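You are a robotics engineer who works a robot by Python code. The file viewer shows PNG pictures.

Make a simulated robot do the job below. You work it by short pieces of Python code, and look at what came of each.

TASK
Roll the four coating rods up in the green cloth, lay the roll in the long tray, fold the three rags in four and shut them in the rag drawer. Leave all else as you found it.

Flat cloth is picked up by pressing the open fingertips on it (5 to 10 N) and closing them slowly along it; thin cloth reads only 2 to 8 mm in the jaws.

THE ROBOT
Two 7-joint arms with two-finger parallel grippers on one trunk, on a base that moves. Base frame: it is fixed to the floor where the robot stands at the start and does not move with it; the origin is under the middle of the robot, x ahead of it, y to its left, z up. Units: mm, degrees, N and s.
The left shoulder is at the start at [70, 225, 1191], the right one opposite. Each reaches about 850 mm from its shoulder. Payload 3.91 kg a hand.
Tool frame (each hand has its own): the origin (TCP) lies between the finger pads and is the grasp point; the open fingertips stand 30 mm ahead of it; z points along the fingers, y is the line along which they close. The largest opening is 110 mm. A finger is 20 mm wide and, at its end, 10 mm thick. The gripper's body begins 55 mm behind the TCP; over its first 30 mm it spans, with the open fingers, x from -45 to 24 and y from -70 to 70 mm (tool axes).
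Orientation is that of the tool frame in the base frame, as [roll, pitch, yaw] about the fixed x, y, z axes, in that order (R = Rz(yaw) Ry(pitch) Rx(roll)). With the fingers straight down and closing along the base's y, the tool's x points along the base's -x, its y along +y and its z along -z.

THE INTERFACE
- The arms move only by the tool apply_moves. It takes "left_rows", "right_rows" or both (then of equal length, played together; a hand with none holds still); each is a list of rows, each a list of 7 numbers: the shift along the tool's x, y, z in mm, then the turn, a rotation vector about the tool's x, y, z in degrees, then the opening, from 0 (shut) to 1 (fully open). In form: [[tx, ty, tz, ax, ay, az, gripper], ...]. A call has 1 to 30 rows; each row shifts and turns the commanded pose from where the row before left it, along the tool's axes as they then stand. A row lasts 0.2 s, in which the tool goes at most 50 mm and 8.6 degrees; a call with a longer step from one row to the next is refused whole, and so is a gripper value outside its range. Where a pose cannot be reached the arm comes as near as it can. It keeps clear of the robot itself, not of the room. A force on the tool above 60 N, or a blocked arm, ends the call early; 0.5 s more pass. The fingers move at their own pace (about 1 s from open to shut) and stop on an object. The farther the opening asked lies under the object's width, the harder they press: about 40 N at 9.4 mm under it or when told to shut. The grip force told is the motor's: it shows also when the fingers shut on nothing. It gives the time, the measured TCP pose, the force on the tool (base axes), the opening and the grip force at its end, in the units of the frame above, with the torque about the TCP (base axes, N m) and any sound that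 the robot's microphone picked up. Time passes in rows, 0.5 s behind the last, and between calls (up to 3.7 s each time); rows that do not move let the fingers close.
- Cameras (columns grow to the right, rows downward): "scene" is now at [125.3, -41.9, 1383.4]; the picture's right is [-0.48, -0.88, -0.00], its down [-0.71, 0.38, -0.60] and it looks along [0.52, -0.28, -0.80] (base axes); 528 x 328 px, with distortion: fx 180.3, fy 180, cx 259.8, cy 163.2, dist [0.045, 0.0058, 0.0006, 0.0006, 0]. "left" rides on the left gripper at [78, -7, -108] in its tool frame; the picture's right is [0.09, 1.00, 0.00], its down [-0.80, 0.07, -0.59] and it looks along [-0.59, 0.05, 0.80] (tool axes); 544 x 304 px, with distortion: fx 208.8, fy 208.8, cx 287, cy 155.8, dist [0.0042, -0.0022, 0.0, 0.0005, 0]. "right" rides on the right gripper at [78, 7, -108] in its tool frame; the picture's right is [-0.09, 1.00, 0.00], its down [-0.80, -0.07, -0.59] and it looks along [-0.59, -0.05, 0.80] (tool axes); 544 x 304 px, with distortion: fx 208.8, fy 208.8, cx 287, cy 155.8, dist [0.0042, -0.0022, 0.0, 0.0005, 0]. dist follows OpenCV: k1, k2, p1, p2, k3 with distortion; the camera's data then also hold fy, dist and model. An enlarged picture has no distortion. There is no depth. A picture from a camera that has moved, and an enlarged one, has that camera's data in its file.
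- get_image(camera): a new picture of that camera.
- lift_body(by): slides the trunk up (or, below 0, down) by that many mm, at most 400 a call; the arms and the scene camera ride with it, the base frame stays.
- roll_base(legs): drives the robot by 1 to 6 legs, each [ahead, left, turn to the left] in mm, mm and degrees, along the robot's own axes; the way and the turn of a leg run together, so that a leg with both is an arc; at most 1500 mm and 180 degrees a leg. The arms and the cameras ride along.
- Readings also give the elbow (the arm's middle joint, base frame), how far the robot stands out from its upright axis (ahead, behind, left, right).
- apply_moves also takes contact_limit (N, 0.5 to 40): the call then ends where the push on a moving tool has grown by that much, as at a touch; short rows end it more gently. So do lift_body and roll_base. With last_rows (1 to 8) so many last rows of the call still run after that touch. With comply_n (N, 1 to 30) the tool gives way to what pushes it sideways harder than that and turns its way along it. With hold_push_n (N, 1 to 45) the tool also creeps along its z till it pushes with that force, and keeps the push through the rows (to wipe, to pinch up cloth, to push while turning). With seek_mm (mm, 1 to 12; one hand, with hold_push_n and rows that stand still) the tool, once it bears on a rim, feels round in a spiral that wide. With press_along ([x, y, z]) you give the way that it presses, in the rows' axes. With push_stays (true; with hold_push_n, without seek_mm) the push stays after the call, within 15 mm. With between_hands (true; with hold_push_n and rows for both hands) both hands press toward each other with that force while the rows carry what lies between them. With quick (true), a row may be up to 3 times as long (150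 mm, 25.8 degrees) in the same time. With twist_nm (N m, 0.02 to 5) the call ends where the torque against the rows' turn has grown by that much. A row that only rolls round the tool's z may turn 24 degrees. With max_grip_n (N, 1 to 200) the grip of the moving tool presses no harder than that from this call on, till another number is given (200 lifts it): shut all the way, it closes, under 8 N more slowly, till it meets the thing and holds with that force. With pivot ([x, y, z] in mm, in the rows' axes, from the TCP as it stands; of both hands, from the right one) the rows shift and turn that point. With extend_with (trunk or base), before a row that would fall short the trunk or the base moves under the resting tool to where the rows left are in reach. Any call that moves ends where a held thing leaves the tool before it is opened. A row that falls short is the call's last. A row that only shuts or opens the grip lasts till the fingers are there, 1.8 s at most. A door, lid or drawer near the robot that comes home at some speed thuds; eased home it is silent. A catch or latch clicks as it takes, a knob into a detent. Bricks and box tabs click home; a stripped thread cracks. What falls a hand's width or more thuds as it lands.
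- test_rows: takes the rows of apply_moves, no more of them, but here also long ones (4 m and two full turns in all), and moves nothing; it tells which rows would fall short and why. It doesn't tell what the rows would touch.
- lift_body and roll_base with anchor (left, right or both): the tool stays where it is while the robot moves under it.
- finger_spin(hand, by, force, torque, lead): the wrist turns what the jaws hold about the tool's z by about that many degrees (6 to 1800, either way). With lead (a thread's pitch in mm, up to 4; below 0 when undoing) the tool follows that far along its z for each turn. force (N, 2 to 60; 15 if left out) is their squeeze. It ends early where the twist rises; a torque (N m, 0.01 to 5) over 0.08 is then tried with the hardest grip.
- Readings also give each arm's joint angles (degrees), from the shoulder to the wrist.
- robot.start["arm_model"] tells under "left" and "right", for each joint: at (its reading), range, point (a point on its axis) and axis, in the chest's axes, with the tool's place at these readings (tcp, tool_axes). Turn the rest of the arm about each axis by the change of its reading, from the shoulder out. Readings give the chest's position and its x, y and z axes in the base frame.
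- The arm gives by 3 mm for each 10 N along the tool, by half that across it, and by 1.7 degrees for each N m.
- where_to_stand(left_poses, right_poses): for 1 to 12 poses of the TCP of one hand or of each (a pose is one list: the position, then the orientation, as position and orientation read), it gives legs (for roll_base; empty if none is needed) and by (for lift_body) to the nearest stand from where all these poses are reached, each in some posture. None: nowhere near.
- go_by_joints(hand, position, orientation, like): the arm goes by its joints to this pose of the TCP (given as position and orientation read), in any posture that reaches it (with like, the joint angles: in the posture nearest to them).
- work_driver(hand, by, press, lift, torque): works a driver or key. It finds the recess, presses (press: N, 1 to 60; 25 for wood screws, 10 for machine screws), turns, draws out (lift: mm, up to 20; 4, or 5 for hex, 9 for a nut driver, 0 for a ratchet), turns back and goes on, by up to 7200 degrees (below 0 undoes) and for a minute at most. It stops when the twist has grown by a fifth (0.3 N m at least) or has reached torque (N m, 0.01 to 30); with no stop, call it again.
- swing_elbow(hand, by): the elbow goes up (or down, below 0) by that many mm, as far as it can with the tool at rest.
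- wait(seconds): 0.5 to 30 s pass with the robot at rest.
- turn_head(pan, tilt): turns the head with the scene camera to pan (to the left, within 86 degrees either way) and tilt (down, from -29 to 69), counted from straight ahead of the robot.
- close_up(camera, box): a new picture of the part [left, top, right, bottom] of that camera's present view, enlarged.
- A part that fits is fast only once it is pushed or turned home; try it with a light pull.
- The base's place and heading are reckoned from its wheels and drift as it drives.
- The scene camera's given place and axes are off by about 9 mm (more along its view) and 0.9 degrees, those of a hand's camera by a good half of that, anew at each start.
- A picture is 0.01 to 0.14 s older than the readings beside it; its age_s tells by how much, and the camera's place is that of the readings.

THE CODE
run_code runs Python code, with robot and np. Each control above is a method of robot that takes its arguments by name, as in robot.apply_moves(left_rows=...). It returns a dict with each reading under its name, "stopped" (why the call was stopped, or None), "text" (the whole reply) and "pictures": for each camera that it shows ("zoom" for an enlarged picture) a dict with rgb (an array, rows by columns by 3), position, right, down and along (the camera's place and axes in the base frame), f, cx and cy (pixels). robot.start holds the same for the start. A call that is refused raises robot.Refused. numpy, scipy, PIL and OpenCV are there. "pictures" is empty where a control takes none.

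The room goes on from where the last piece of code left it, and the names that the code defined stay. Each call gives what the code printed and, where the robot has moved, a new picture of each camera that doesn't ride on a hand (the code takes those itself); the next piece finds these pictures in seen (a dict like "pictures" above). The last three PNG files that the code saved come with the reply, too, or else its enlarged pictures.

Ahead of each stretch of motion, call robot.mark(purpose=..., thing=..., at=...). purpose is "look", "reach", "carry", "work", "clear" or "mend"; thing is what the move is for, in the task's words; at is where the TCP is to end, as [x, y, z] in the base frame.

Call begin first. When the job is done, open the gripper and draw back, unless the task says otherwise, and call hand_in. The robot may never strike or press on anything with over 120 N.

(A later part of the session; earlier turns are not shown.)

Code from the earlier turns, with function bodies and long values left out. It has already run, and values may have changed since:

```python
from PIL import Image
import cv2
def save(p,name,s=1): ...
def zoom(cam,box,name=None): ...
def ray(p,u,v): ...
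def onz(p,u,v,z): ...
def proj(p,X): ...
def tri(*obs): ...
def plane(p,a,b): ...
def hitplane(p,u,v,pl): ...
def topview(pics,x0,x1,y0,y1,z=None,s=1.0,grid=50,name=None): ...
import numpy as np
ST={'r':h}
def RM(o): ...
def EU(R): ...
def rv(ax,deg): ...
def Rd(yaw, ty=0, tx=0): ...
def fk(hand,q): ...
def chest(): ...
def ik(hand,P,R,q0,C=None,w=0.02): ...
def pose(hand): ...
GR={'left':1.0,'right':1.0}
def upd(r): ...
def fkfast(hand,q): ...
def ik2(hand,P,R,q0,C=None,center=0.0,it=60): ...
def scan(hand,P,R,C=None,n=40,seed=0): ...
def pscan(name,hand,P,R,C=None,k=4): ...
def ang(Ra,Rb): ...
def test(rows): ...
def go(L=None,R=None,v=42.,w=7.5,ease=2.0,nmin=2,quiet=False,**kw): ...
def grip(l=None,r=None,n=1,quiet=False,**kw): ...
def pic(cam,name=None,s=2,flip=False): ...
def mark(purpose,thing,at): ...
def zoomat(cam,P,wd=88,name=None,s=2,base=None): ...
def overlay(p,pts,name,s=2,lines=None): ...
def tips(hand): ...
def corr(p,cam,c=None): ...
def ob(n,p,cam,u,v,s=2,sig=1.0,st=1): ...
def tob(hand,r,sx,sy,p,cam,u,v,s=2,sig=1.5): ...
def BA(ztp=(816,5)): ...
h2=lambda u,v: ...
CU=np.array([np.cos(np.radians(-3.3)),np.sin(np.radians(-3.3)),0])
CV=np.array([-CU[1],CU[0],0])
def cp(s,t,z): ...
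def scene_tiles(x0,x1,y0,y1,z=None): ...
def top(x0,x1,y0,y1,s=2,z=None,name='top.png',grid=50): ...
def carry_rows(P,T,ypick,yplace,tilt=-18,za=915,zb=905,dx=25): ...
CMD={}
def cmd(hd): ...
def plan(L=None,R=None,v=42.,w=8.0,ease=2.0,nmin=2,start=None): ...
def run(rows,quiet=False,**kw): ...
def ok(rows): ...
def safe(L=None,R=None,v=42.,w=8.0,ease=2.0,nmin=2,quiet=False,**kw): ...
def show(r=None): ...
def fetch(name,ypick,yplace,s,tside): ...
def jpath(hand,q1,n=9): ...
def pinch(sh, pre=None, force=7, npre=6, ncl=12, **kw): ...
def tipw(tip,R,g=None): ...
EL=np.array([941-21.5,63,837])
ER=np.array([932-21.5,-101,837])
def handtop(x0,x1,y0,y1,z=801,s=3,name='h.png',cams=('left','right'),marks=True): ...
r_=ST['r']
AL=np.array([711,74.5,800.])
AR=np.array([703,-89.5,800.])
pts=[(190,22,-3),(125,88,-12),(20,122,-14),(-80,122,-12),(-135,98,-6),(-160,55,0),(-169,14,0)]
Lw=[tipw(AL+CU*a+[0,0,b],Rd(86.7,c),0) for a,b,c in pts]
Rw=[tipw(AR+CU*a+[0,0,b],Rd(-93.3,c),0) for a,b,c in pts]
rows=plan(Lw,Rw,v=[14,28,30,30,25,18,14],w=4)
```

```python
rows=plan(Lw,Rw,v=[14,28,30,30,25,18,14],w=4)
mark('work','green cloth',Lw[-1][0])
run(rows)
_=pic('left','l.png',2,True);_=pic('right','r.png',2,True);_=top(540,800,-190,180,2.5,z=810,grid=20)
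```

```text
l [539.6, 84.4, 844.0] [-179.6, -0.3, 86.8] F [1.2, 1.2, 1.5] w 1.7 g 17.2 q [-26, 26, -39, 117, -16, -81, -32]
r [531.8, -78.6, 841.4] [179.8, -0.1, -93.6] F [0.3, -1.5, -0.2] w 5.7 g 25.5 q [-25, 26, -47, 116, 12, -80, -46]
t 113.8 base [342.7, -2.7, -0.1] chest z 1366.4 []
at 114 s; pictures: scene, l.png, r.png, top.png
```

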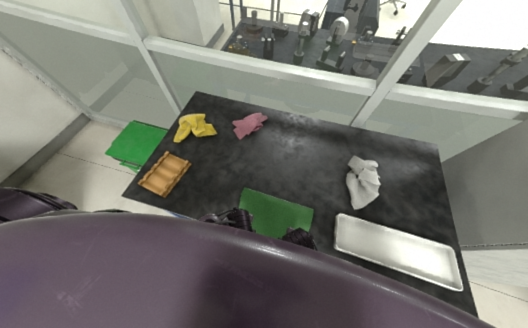

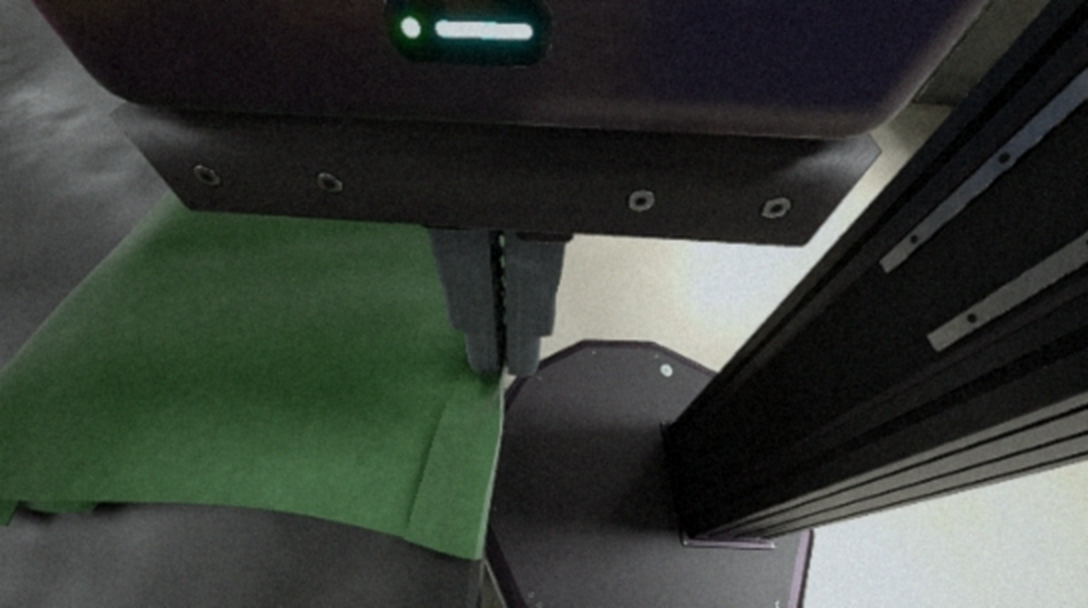

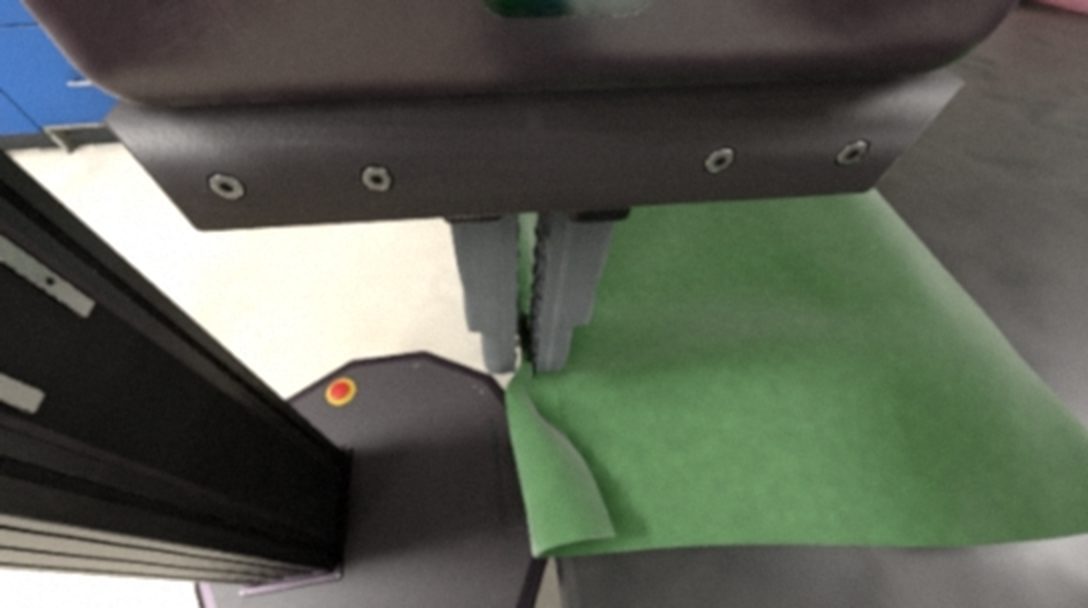

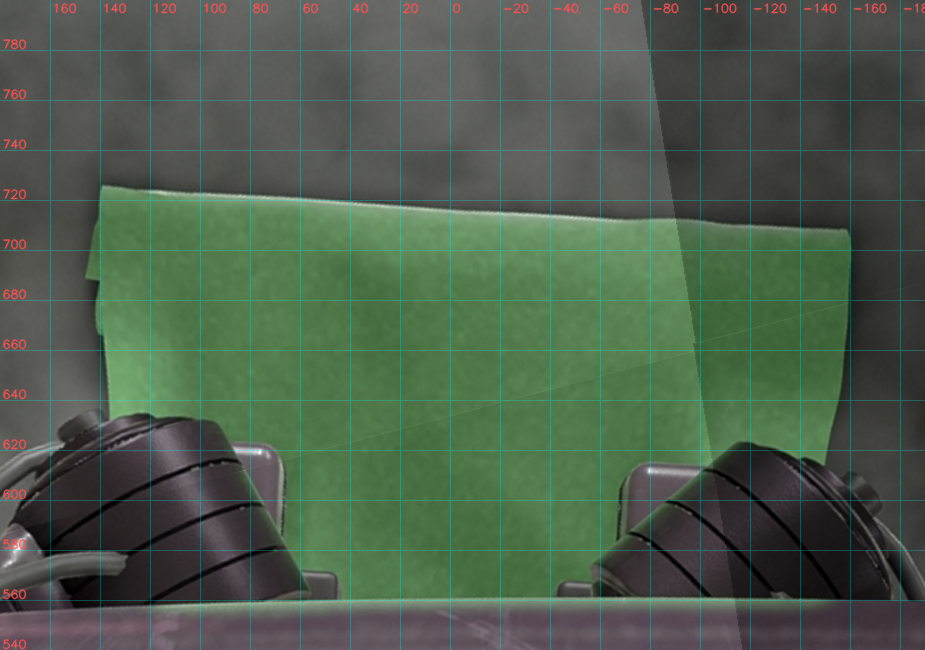

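```python
PL,RL=pose('left');PR,RR=pose('right')
mark('clear','green cloth',PL+[0,0,30])
grip(l=20,r=20,n=2,quiet=True)
def rollpt(xc,side,z): return np.array([xc,-3.,0])+CV*side*55+[0,0,z]
x0=667-13
Lw=[(PL+[0,0,24],RL,20),(rollpt(x0-25,1,870),Rd(86.7),20),(rollpt(x0,1,851),Rd(86.7),20)]
Rw=[(PR+[0,0,26],RR,20),(rollpt(x0-25,-1,870),Rd(-93.3),20),(rollpt(x0,-1,851),Rd(-93.3),20)]
mark('reach','green cloth',Lw[-1][0])
safe(Lw,Rw,v=[14,30,14])
_=pic('left','l.png',2,True);_=pic('right','r.png',2,True)
```

```text
l [656.7, 52.4, 850.4] [-179.5, -0.2, 86.8] F [0.1, 0.2, 1.2] w 19.6 g 0.1 q [-13, 8, -29, 103, -20, -89, -43]
r [650.1, -57.8, 850.0] [179.8, 0.0, -93.5] F [1.0, -1.6, -1.0] w 20.3 g 0.0 q [-14, 10, -36, 104, 6, -88, -56]
t 117.6 base [342.7, -2.7, -0.1] chest z 1366.4 []
at 118 s; pictures: scene, l.png, r.png
```

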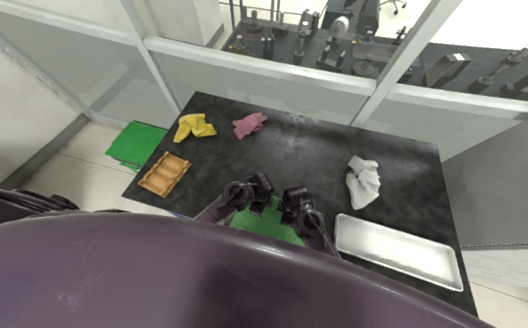

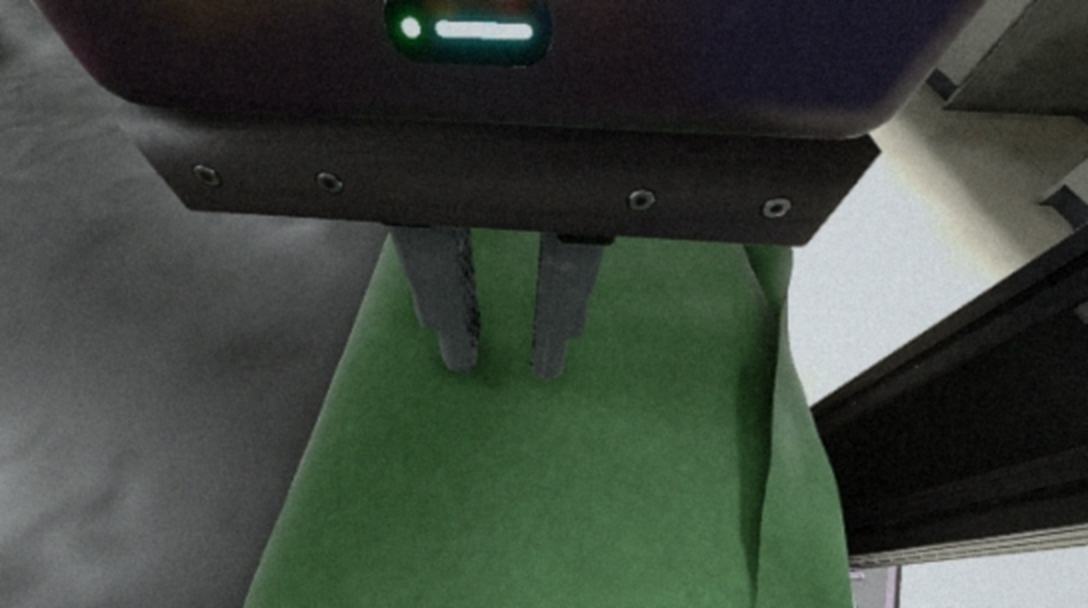

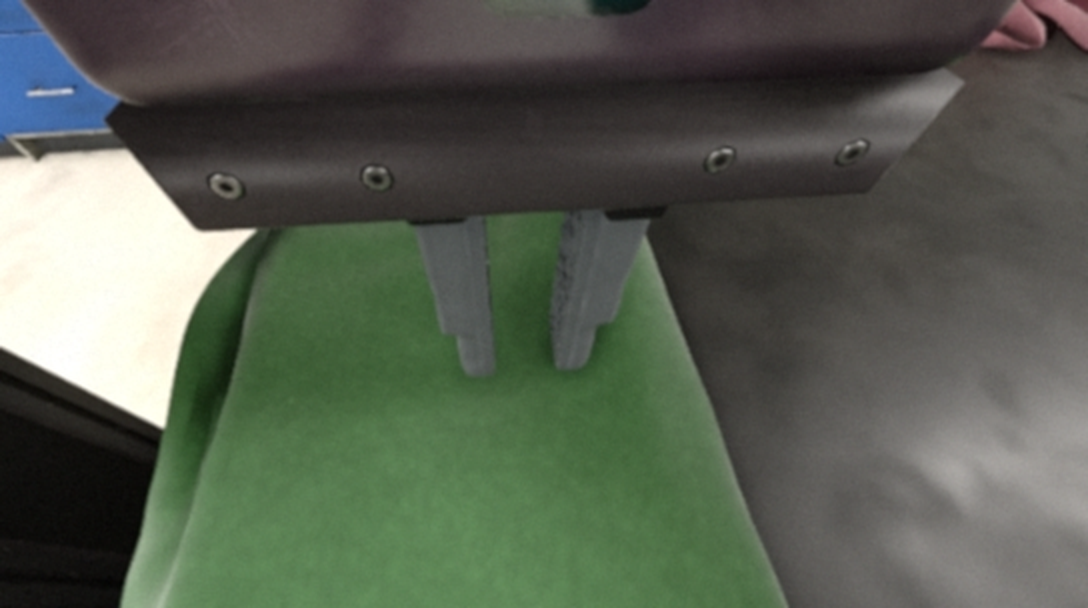

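```python
def stroke(d,n,force=5,npre=4):
    rows={}
    for hd in('left','right'):
        P,R=pose(hd);dl=R.T@(CU*d/n);g=GR[hd]
        rows[hd+'_rows']=[[0,0,0,0,0,0,g]]*npre+[[*map(float,dl),0,0,0,g]]*n
    return run(rows,hold_push_n=force)
mark('work','green cloth',rollpt(x0+130,1,846))
stroke(60,10)
_=pic('left','l.png',2,True);_=pic('right','r.png',2,True);_=top(540,800,-190,180,2.5,z=810,grid=20)
```

```text
l [715.9, 48.6, 843.2] [-179.5, -0.2, 86.8] F [-1.6, -0.1, 5.3] w 19.6 g 0.0 q [-4, 3, -26, 93, -21, -88, -46]
r [709.4, -61.3, 842.0] [179.9, 0.0, -93.5] F [-0.6, 1.6, 3.7] w 20.1 g 0.0 q [-6, 4, -30, 95, 2, -88, -60]
t 120.8 base [342.7, -2.7, -0.1] chest z 1366.4 []
at 121 s; pictures: scene, l.png, r.png, top.png
```

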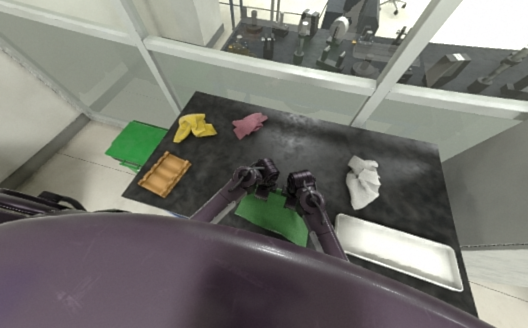

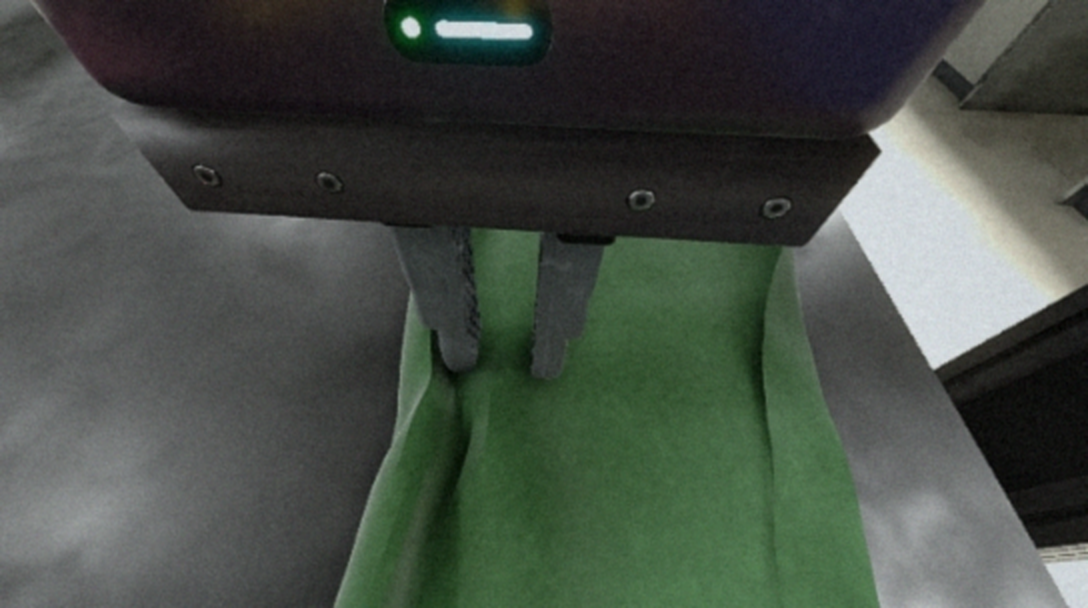

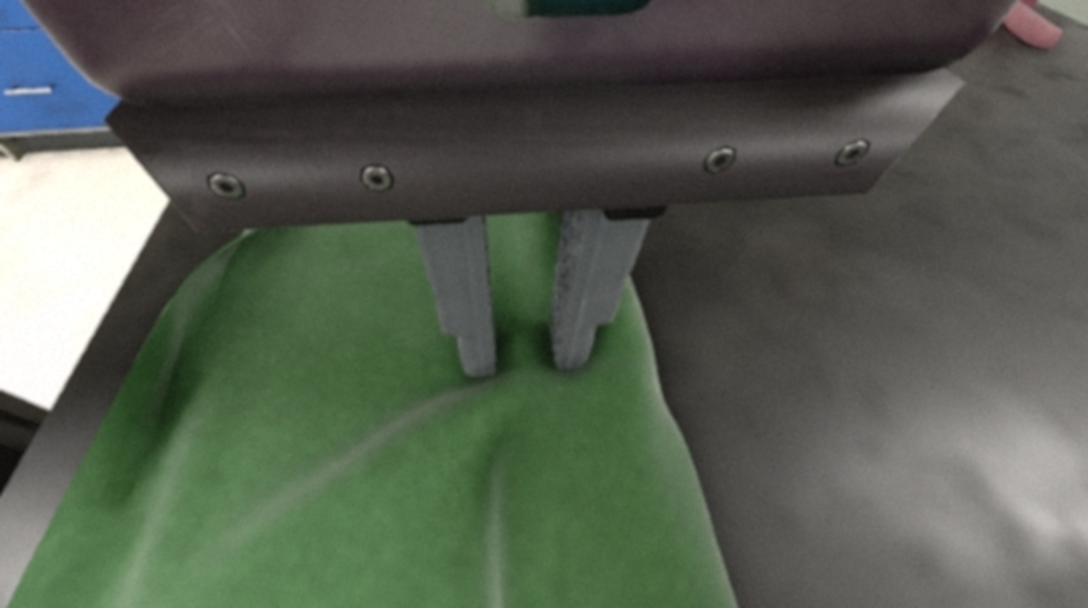

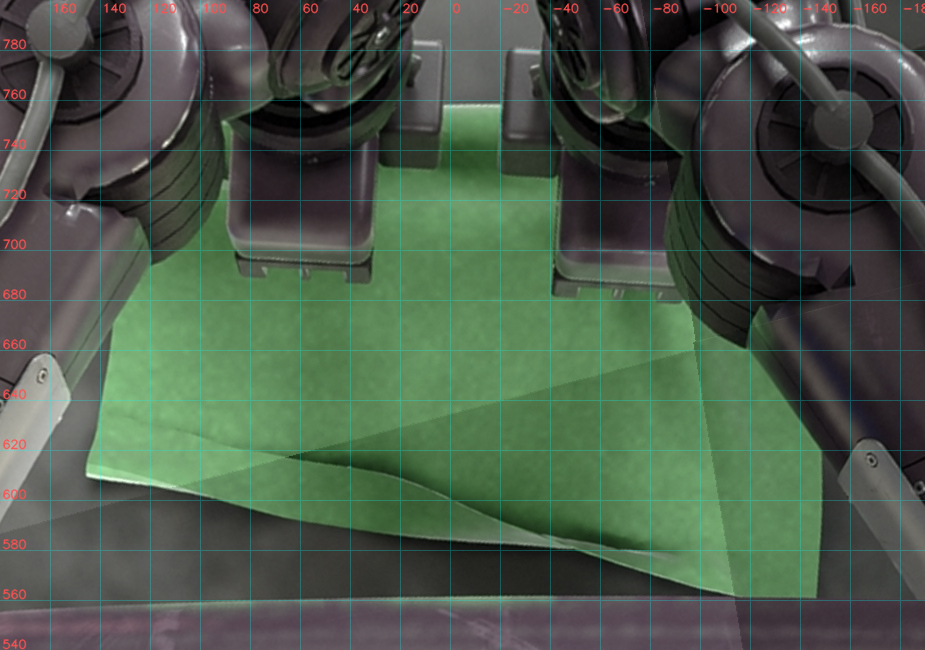

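```python
a=corr(zoom('left',[200,0,460,146]),'left');b=corr(zoom('right',[130,0,390,146]),'right')
overlay(a,[[x,90,815] for x in range(660,780,20)],'l.png');overlay(b,[[x,-100,815] for x in range(660,780,20)],'r.png')
_=zoomat('scene',[690,0,810],120,'s.png')
```

```text
at 121 s; pictures: l.png, r.png, s.png
```

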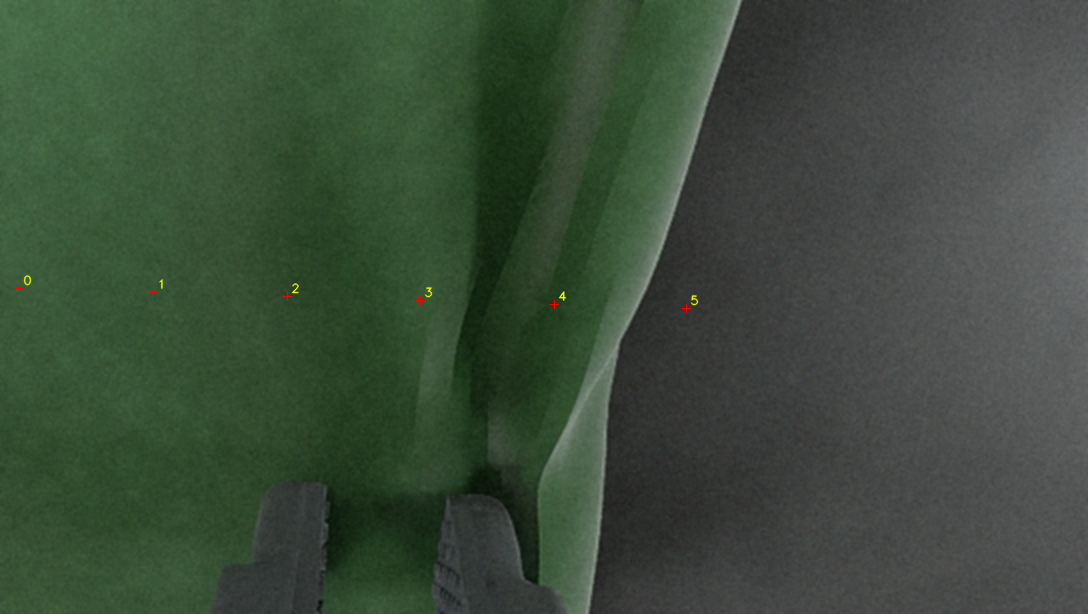

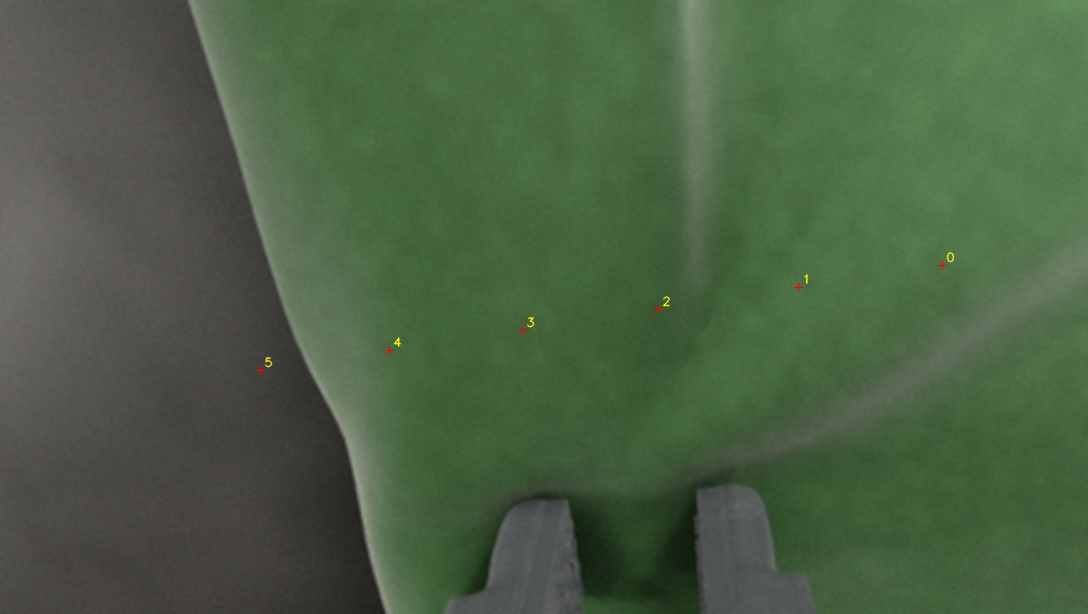

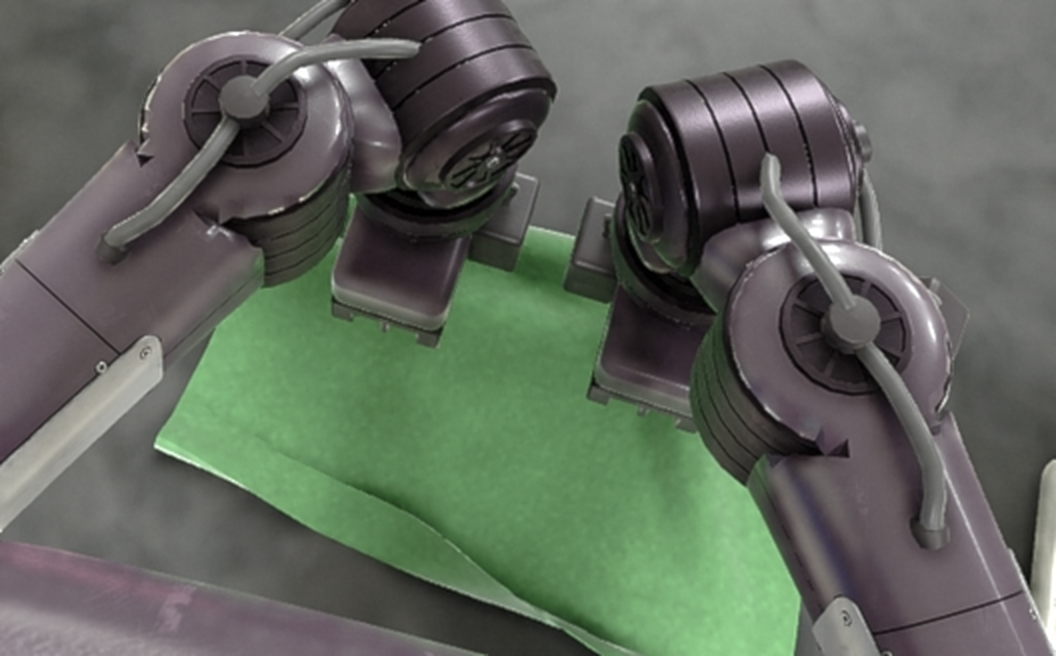

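```python
stroke(30,5,npre=0)
_=pic('left','l.png',2,True);_=pic('right','r.png',2,True);_=zoomat('scene',[700,0,810],120,'s.png')
```

```text
l [746.5, 46.8, 843.2] [-179.6, -0.2, 86.8] F [-0.7, 1.8, 3.5] w 19.6 g 0.1 q [1, 0, -24, 88, -21, -88, -48]
r [739.5, -62.9, 842.0] [179.8, 0.0, -93.5] F [-0.1, 1.2, 4.4] w 20.1 g 0.1 q [-2, 1, -27, 90, 1, -88, -61]
t 122.3 base [342.8, -2.7, -0.1] chest z 1366.4 []
at 122 s; pictures: scene, l.png, r.png, s.png
```

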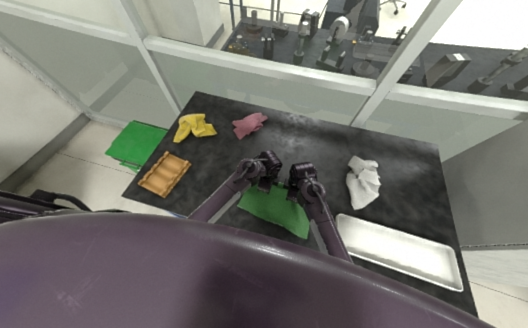

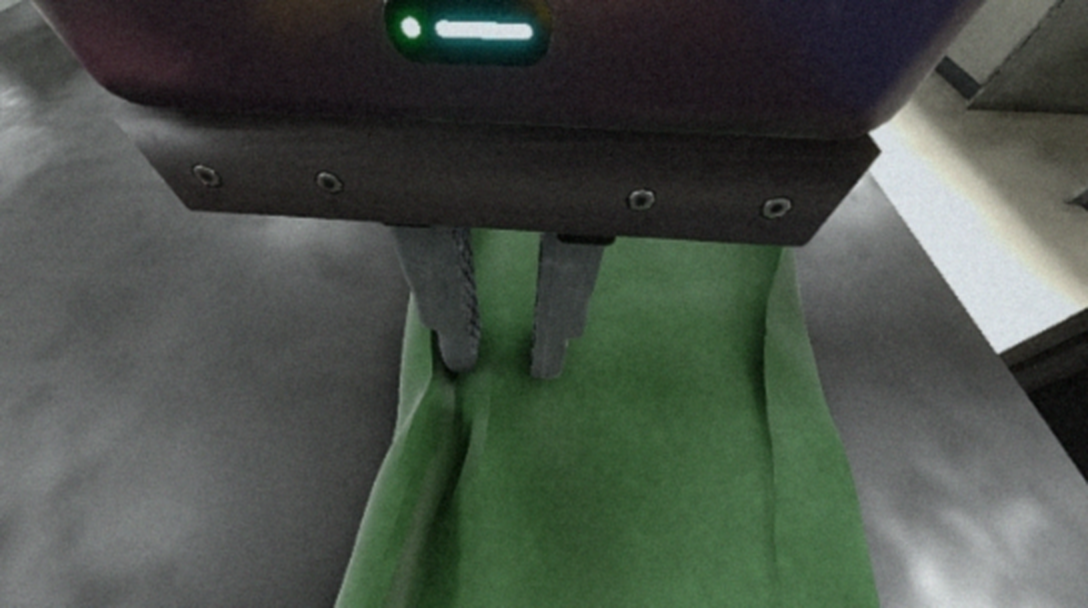

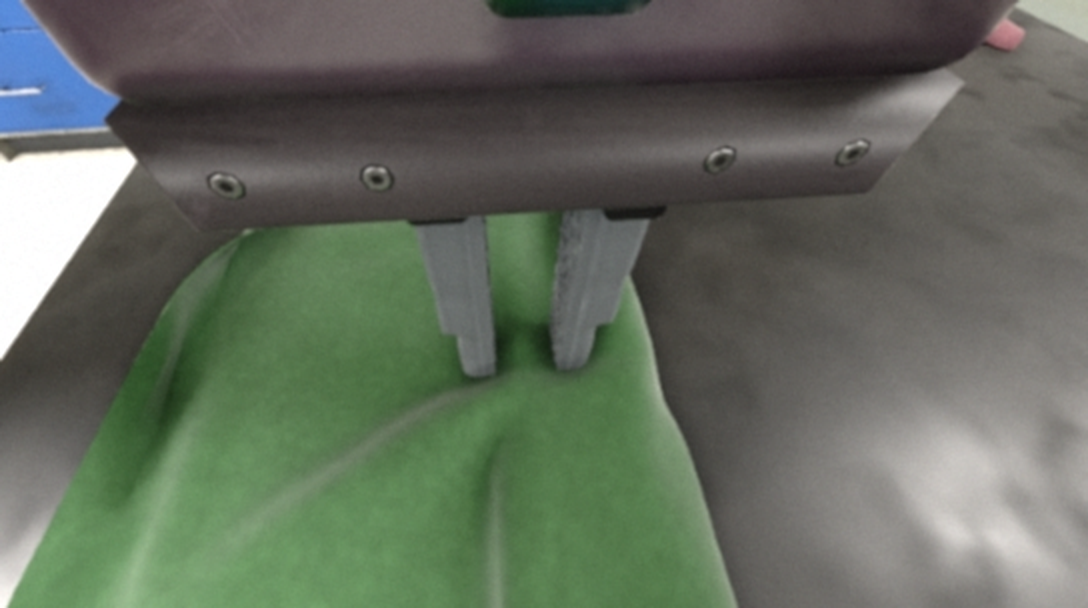

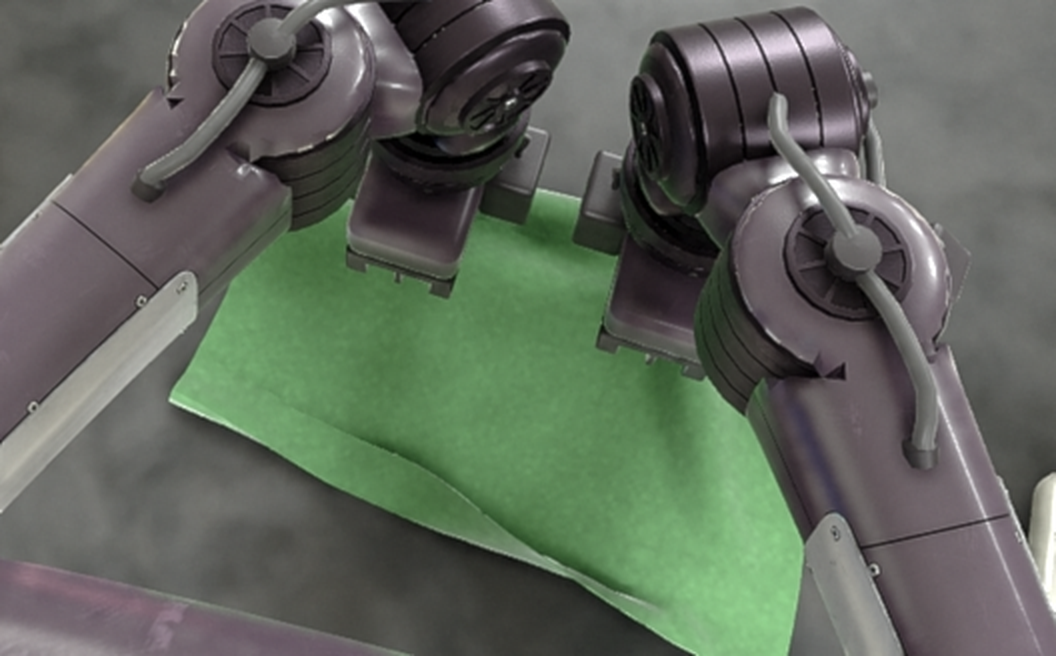

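```python
PL,RL=pose('left');PR,RR=pose('right');CMD.clear()
mark('reach','green cloth',[755,72,900])
safe([(PL+[0,0,22],RL,22),([757,72,905],Rd(86.7),85)],[(PR+[0,0,22],RR,22),([748,-88,905],Rd(-93.3),85)],v=[14,18])
_=pic('left','l.png',2,True);_=pic('right','r.png',2,True);_=top(560,820,-190,180,2.5,z=810,grid=20)
```

```text
l [756.6, 72.1, 903.5] [-179.9, 0.2, 86.8] F [-0.9, 1.3, 1.0] w 85.3 g 0.0 q [-2, -3, -16, 98, -24, -98, -53]
r [748.0, -88.3, 903.2] [-180.0, 0.2, -93.1] F [-1.2, 0.4, -2.6] w 85.1 g 0.1 q [-3, 1, -22, 101, -1, -98, -64]
t 124.1 base [342.7, -2.7, -0.1] chest z 1366.4 []
at 124 s; pictures: scene, l.png, r.png, top.png
```

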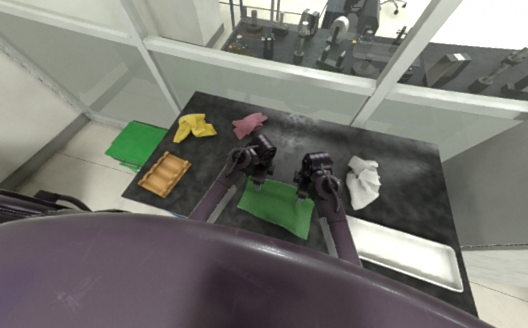

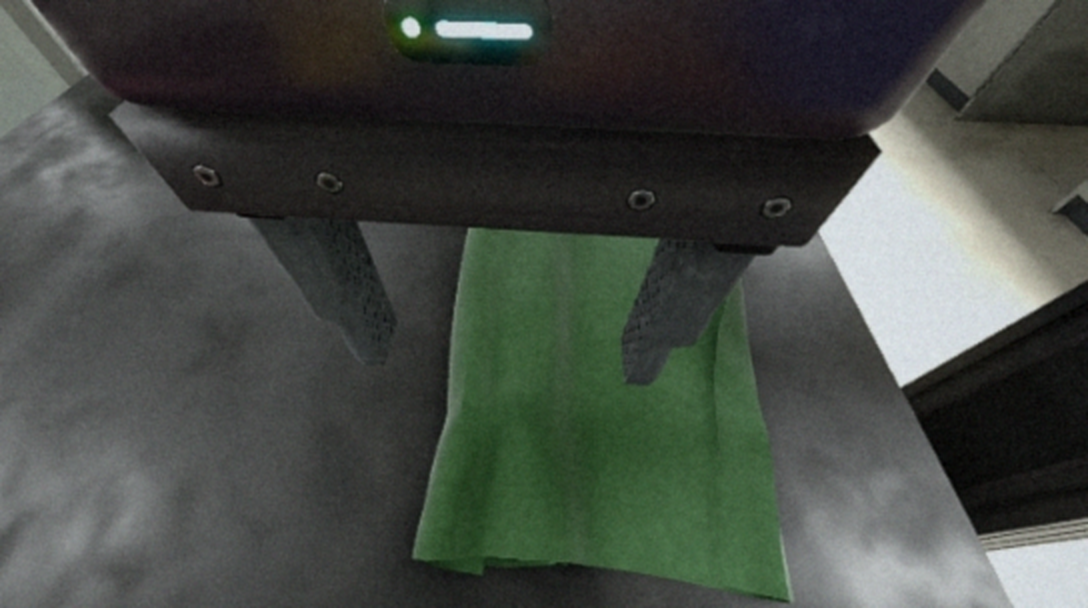

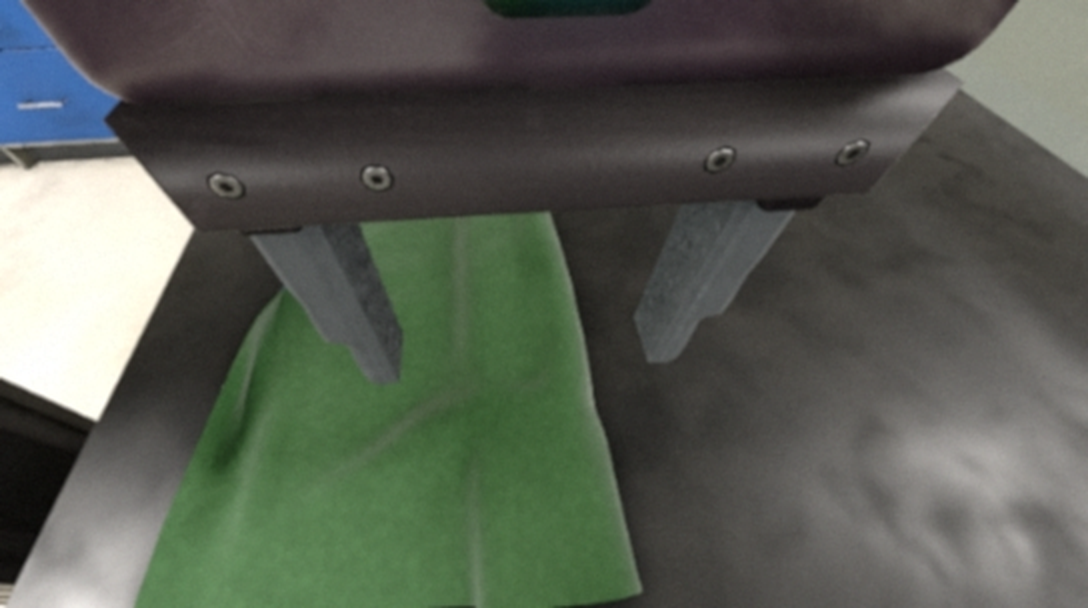

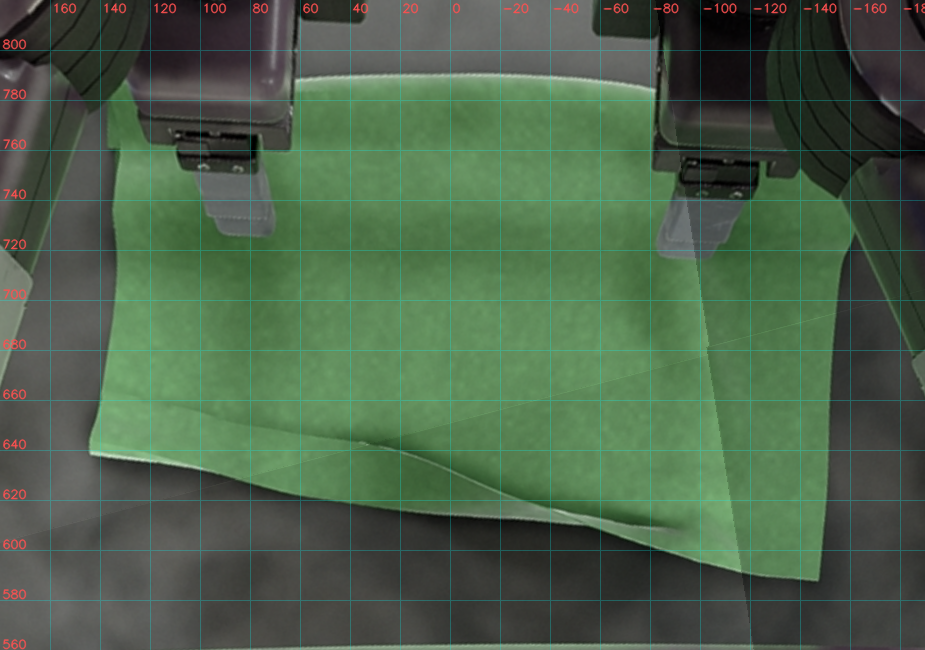

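```python
GL=np.array([757,70,832.5]);GRr=np.array([751,-86,832.5])
mark('reach','green cloth with the rods',GL)
safe([(GL+[0,0,22],Rd(88),85),(GL,Rd(88),85)],[(GRr+[0,0,22],Rd(-92),85),(GRr,Rd(-92),85)],v=[25,10])
mark('work','green cloth with the rods',GL)
grip(l=0,r=0,n=10,max_grip_n=30)
_=pic('left','l.png',2,True);_=pic('right','r.png',2,True);_=top(560,820,-190,180,2.5,z=810,grid=20)
```

```text
l [756.9, 70.3, 831.3] [179.9, 0.0, 87.7] F [-0.4, 0.3, 1.9] w 85.3 g 0.2 q [1, 2, -21, 86, -22, -86, -49]
r [751.6, -86.8, 831.2] [179.9, 0.1, -92.2] F [1.0, 0.4, 0.2] w 85.1 g 0.0 q [-2, 1, -22, 88, -2, -86, -64]
t 125.7 base [342.8, -2.7, -0.1] chest z 1366.4 []
l [757.4, 70.0, 831.7] [179.8, -0.2, 88.0] F [1.6, 0.9, 3.0] w 39.3 g 26.2 q [1, 2, -21, 86, -22, -86, -48]
r [750.7, -85.8, 831.5] [179.9, 0.0, -91.6] F [-0.9, 1.0, 0.6] w 35.0 g 25.2 q [-2, 1, -23, 88, -2, -86, -64]
t 134.6 base [342.8, -2.7, -0.1] chest z 1366.4 []
at 135 s; pictures: scene, l.png, r.png, top.png
```

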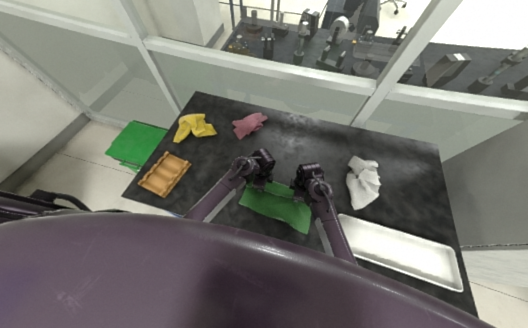

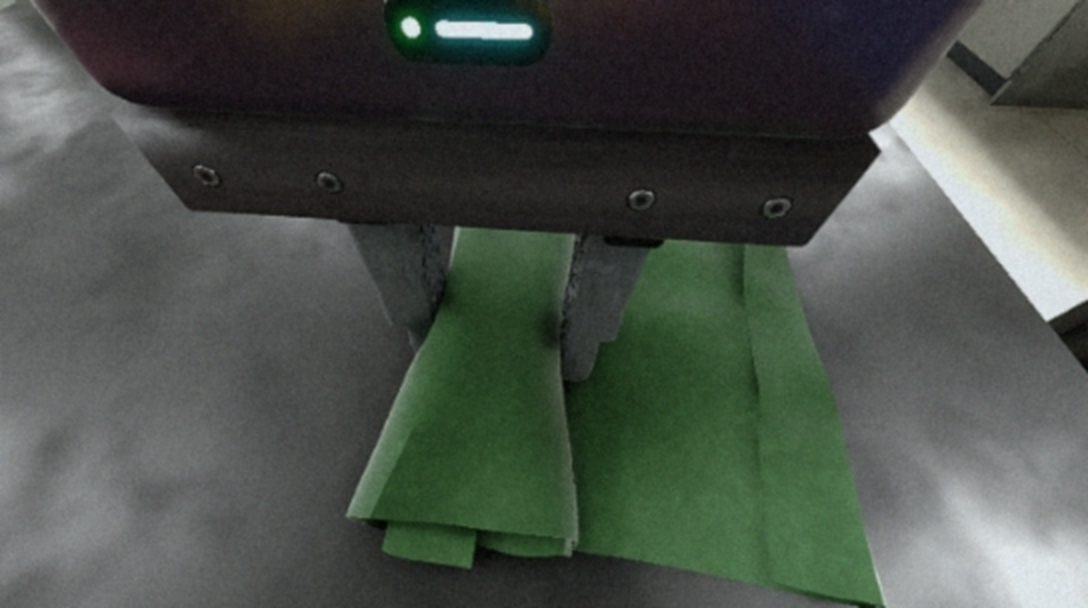

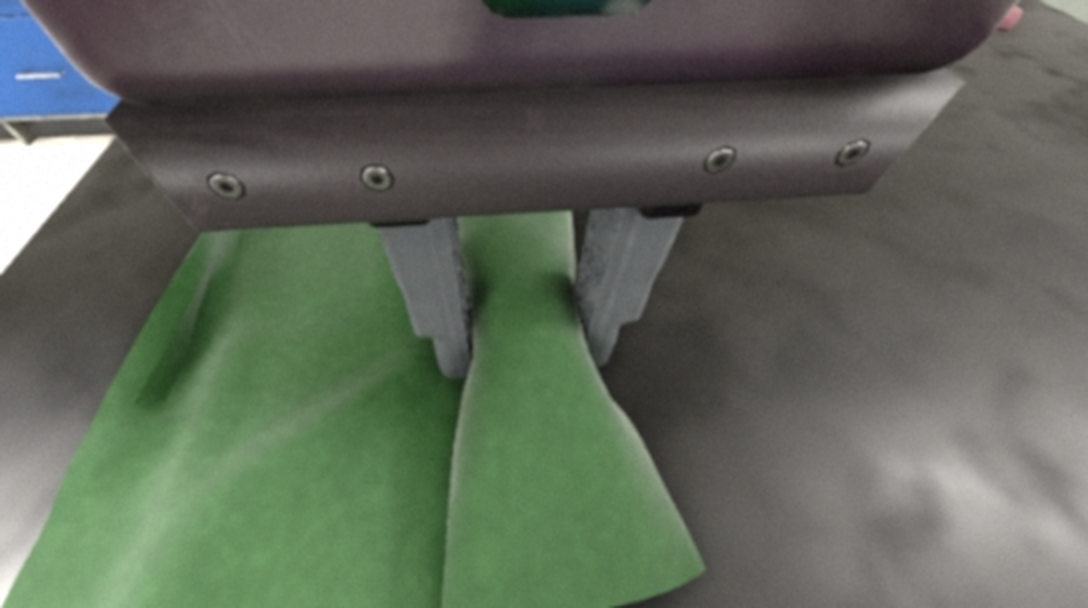

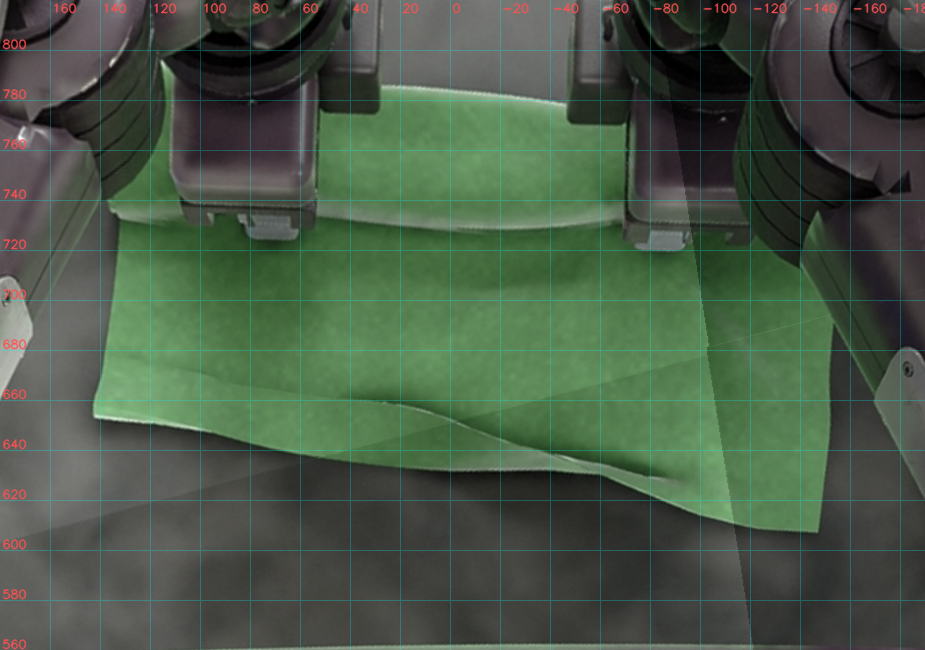

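```python
def both_tips(pts,yl,yr,dxl=0,dxr=0,yawl=88,yawr=-92,g=0):
    return [tipw([x+dxl,yl,z],Rd(yawl,t),g) for x,z,t in pts],[tipw([x+dxr,yr,z],Rd(yawr,t),g) for x,z,t in pts]
Lw,Rw=both_tips([(754,822,0),(752,880,-4),(798,942,-8)],70,-86,3,-3)
mark('work','green cloth with the rods',[655,70,832])
safe(Lw,Rw,v=[10,24,24],w=4)
_=pic('left','l.png',2,True);_=pic('right','r.png',2,True);_=zoomat('scene',[780,0,890],130,'s.png')
```

```text
l [796.4, 70.2, 970.9] [172.1, 0.1, 88.1] F [0.6, 0.5, -0.9] w 39.0 g 24.5 q [3, -4, -17, 104, -24, -101, -51]
r [790.2, -86.0, 970.8] [-171.9, 0.1, -91.7] F [-0.6, -0.7, -2.8] w 34.8 g 24.5 q [3, 2, -24, 106, -3, -101, -62]
t 137.1 base [342.7, -2.7, -0.1] chest z 1366.3 []
at 138 s; pictures: scene, l.png, r.png, s.png
```

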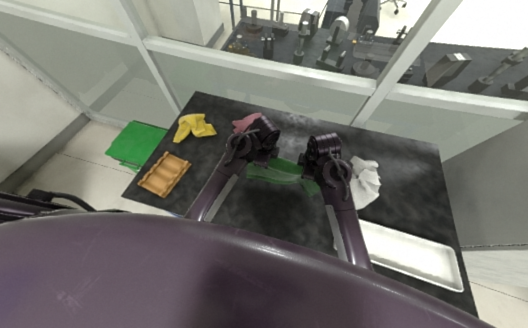

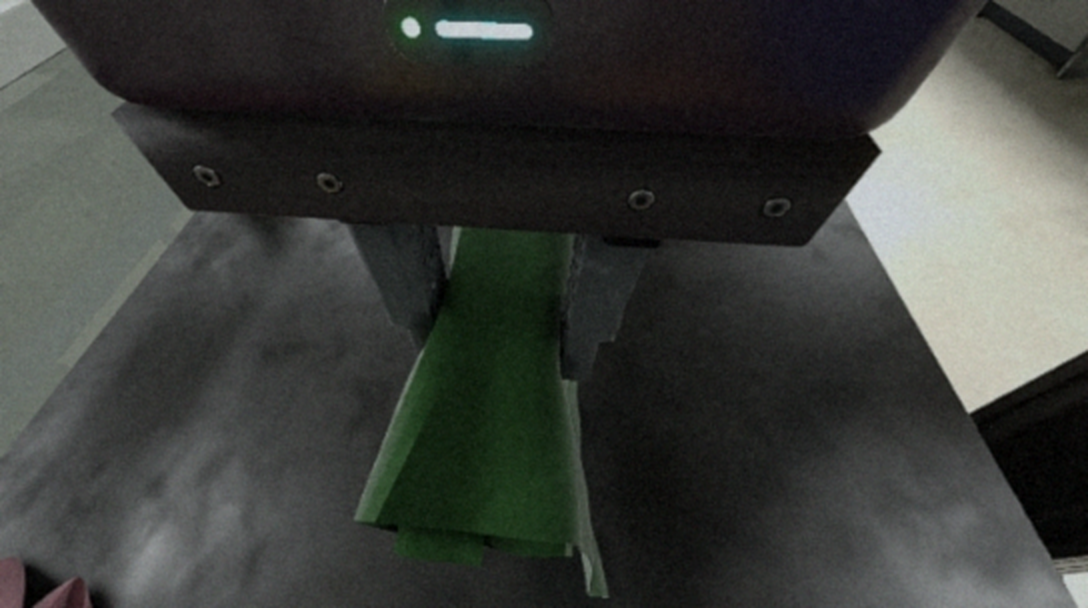

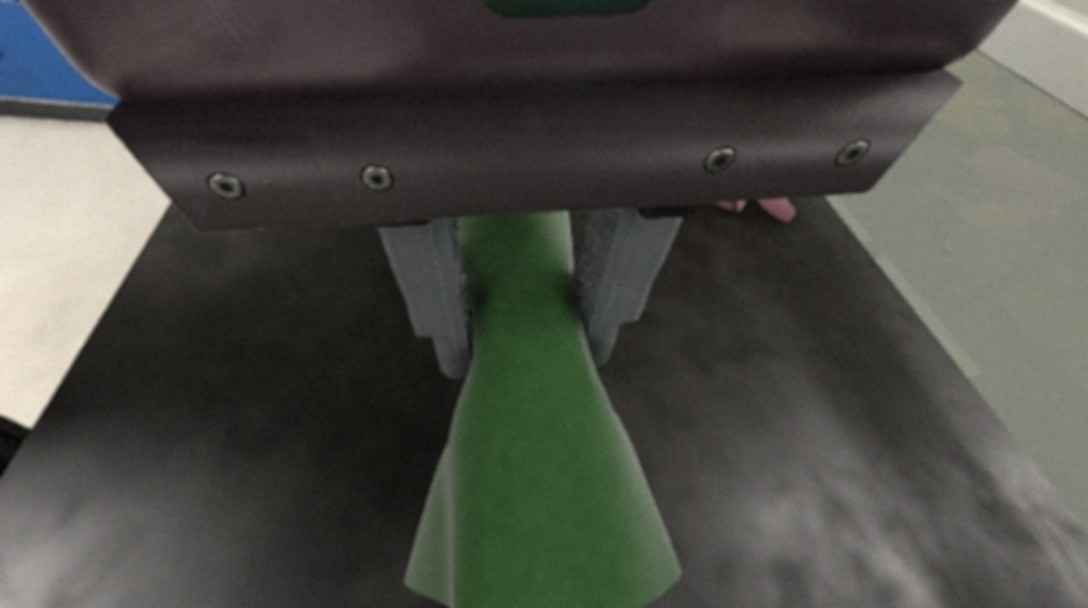

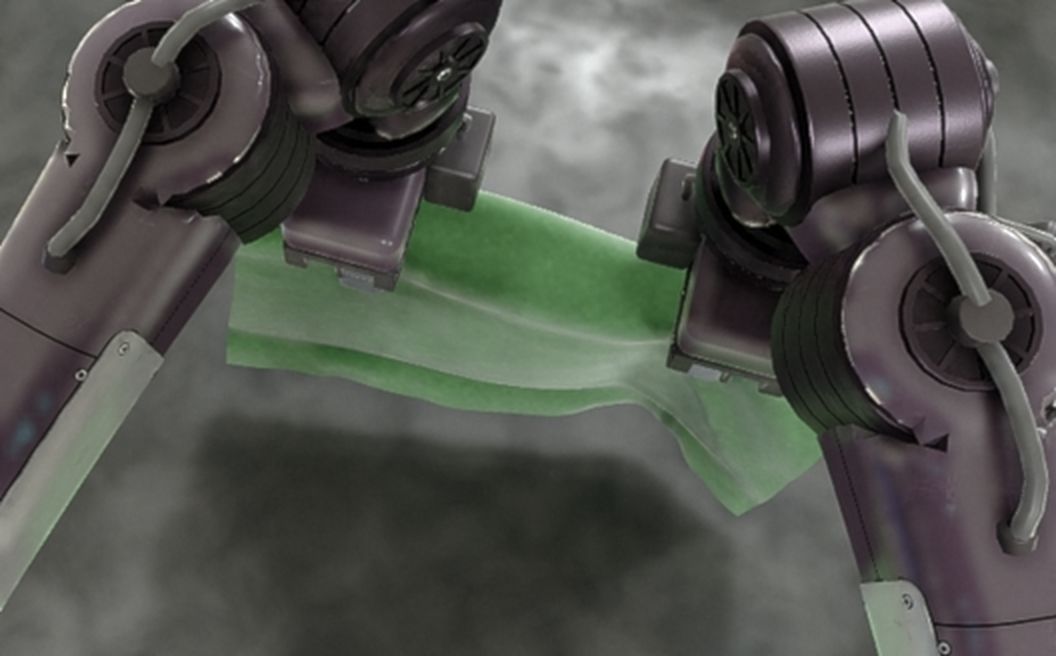

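```python
Lw,Rw=both_tips([(790,922,-8),(738,902,-6),(672,832,-2),(644,812,0),(640,802,0)],70,-86,3,-3)
safe(Lw,Rw,v=[16,18,20,14,6],w=4)
_=pic('left','l.png',2,True);_=pic('right','r.png',2,True);_=top(560,820,-190,180,2.5,z=802,grid=20)
```

```text
l [644.9, 69.9, 836.3] [179.9, -0.1, 87.9] F [1.0, 1.8, 12.9] w 38.6 g 22.9 q [-15, 11, -28, 104, -22, -85, -40]
r [637.1, -86.0, 832.9] [-179.7, 0.1, -92.0] F [1.2, -0.8, -1.9] w 34.6 g 23.5 q [-18, 12, -30, 106, -2, -84, -54]
t 141.7 base [342.8, -2.7, -0.1] chest z 1366.6 []
at 142 s; pictures: scene, l.png, r.png, top.png
```

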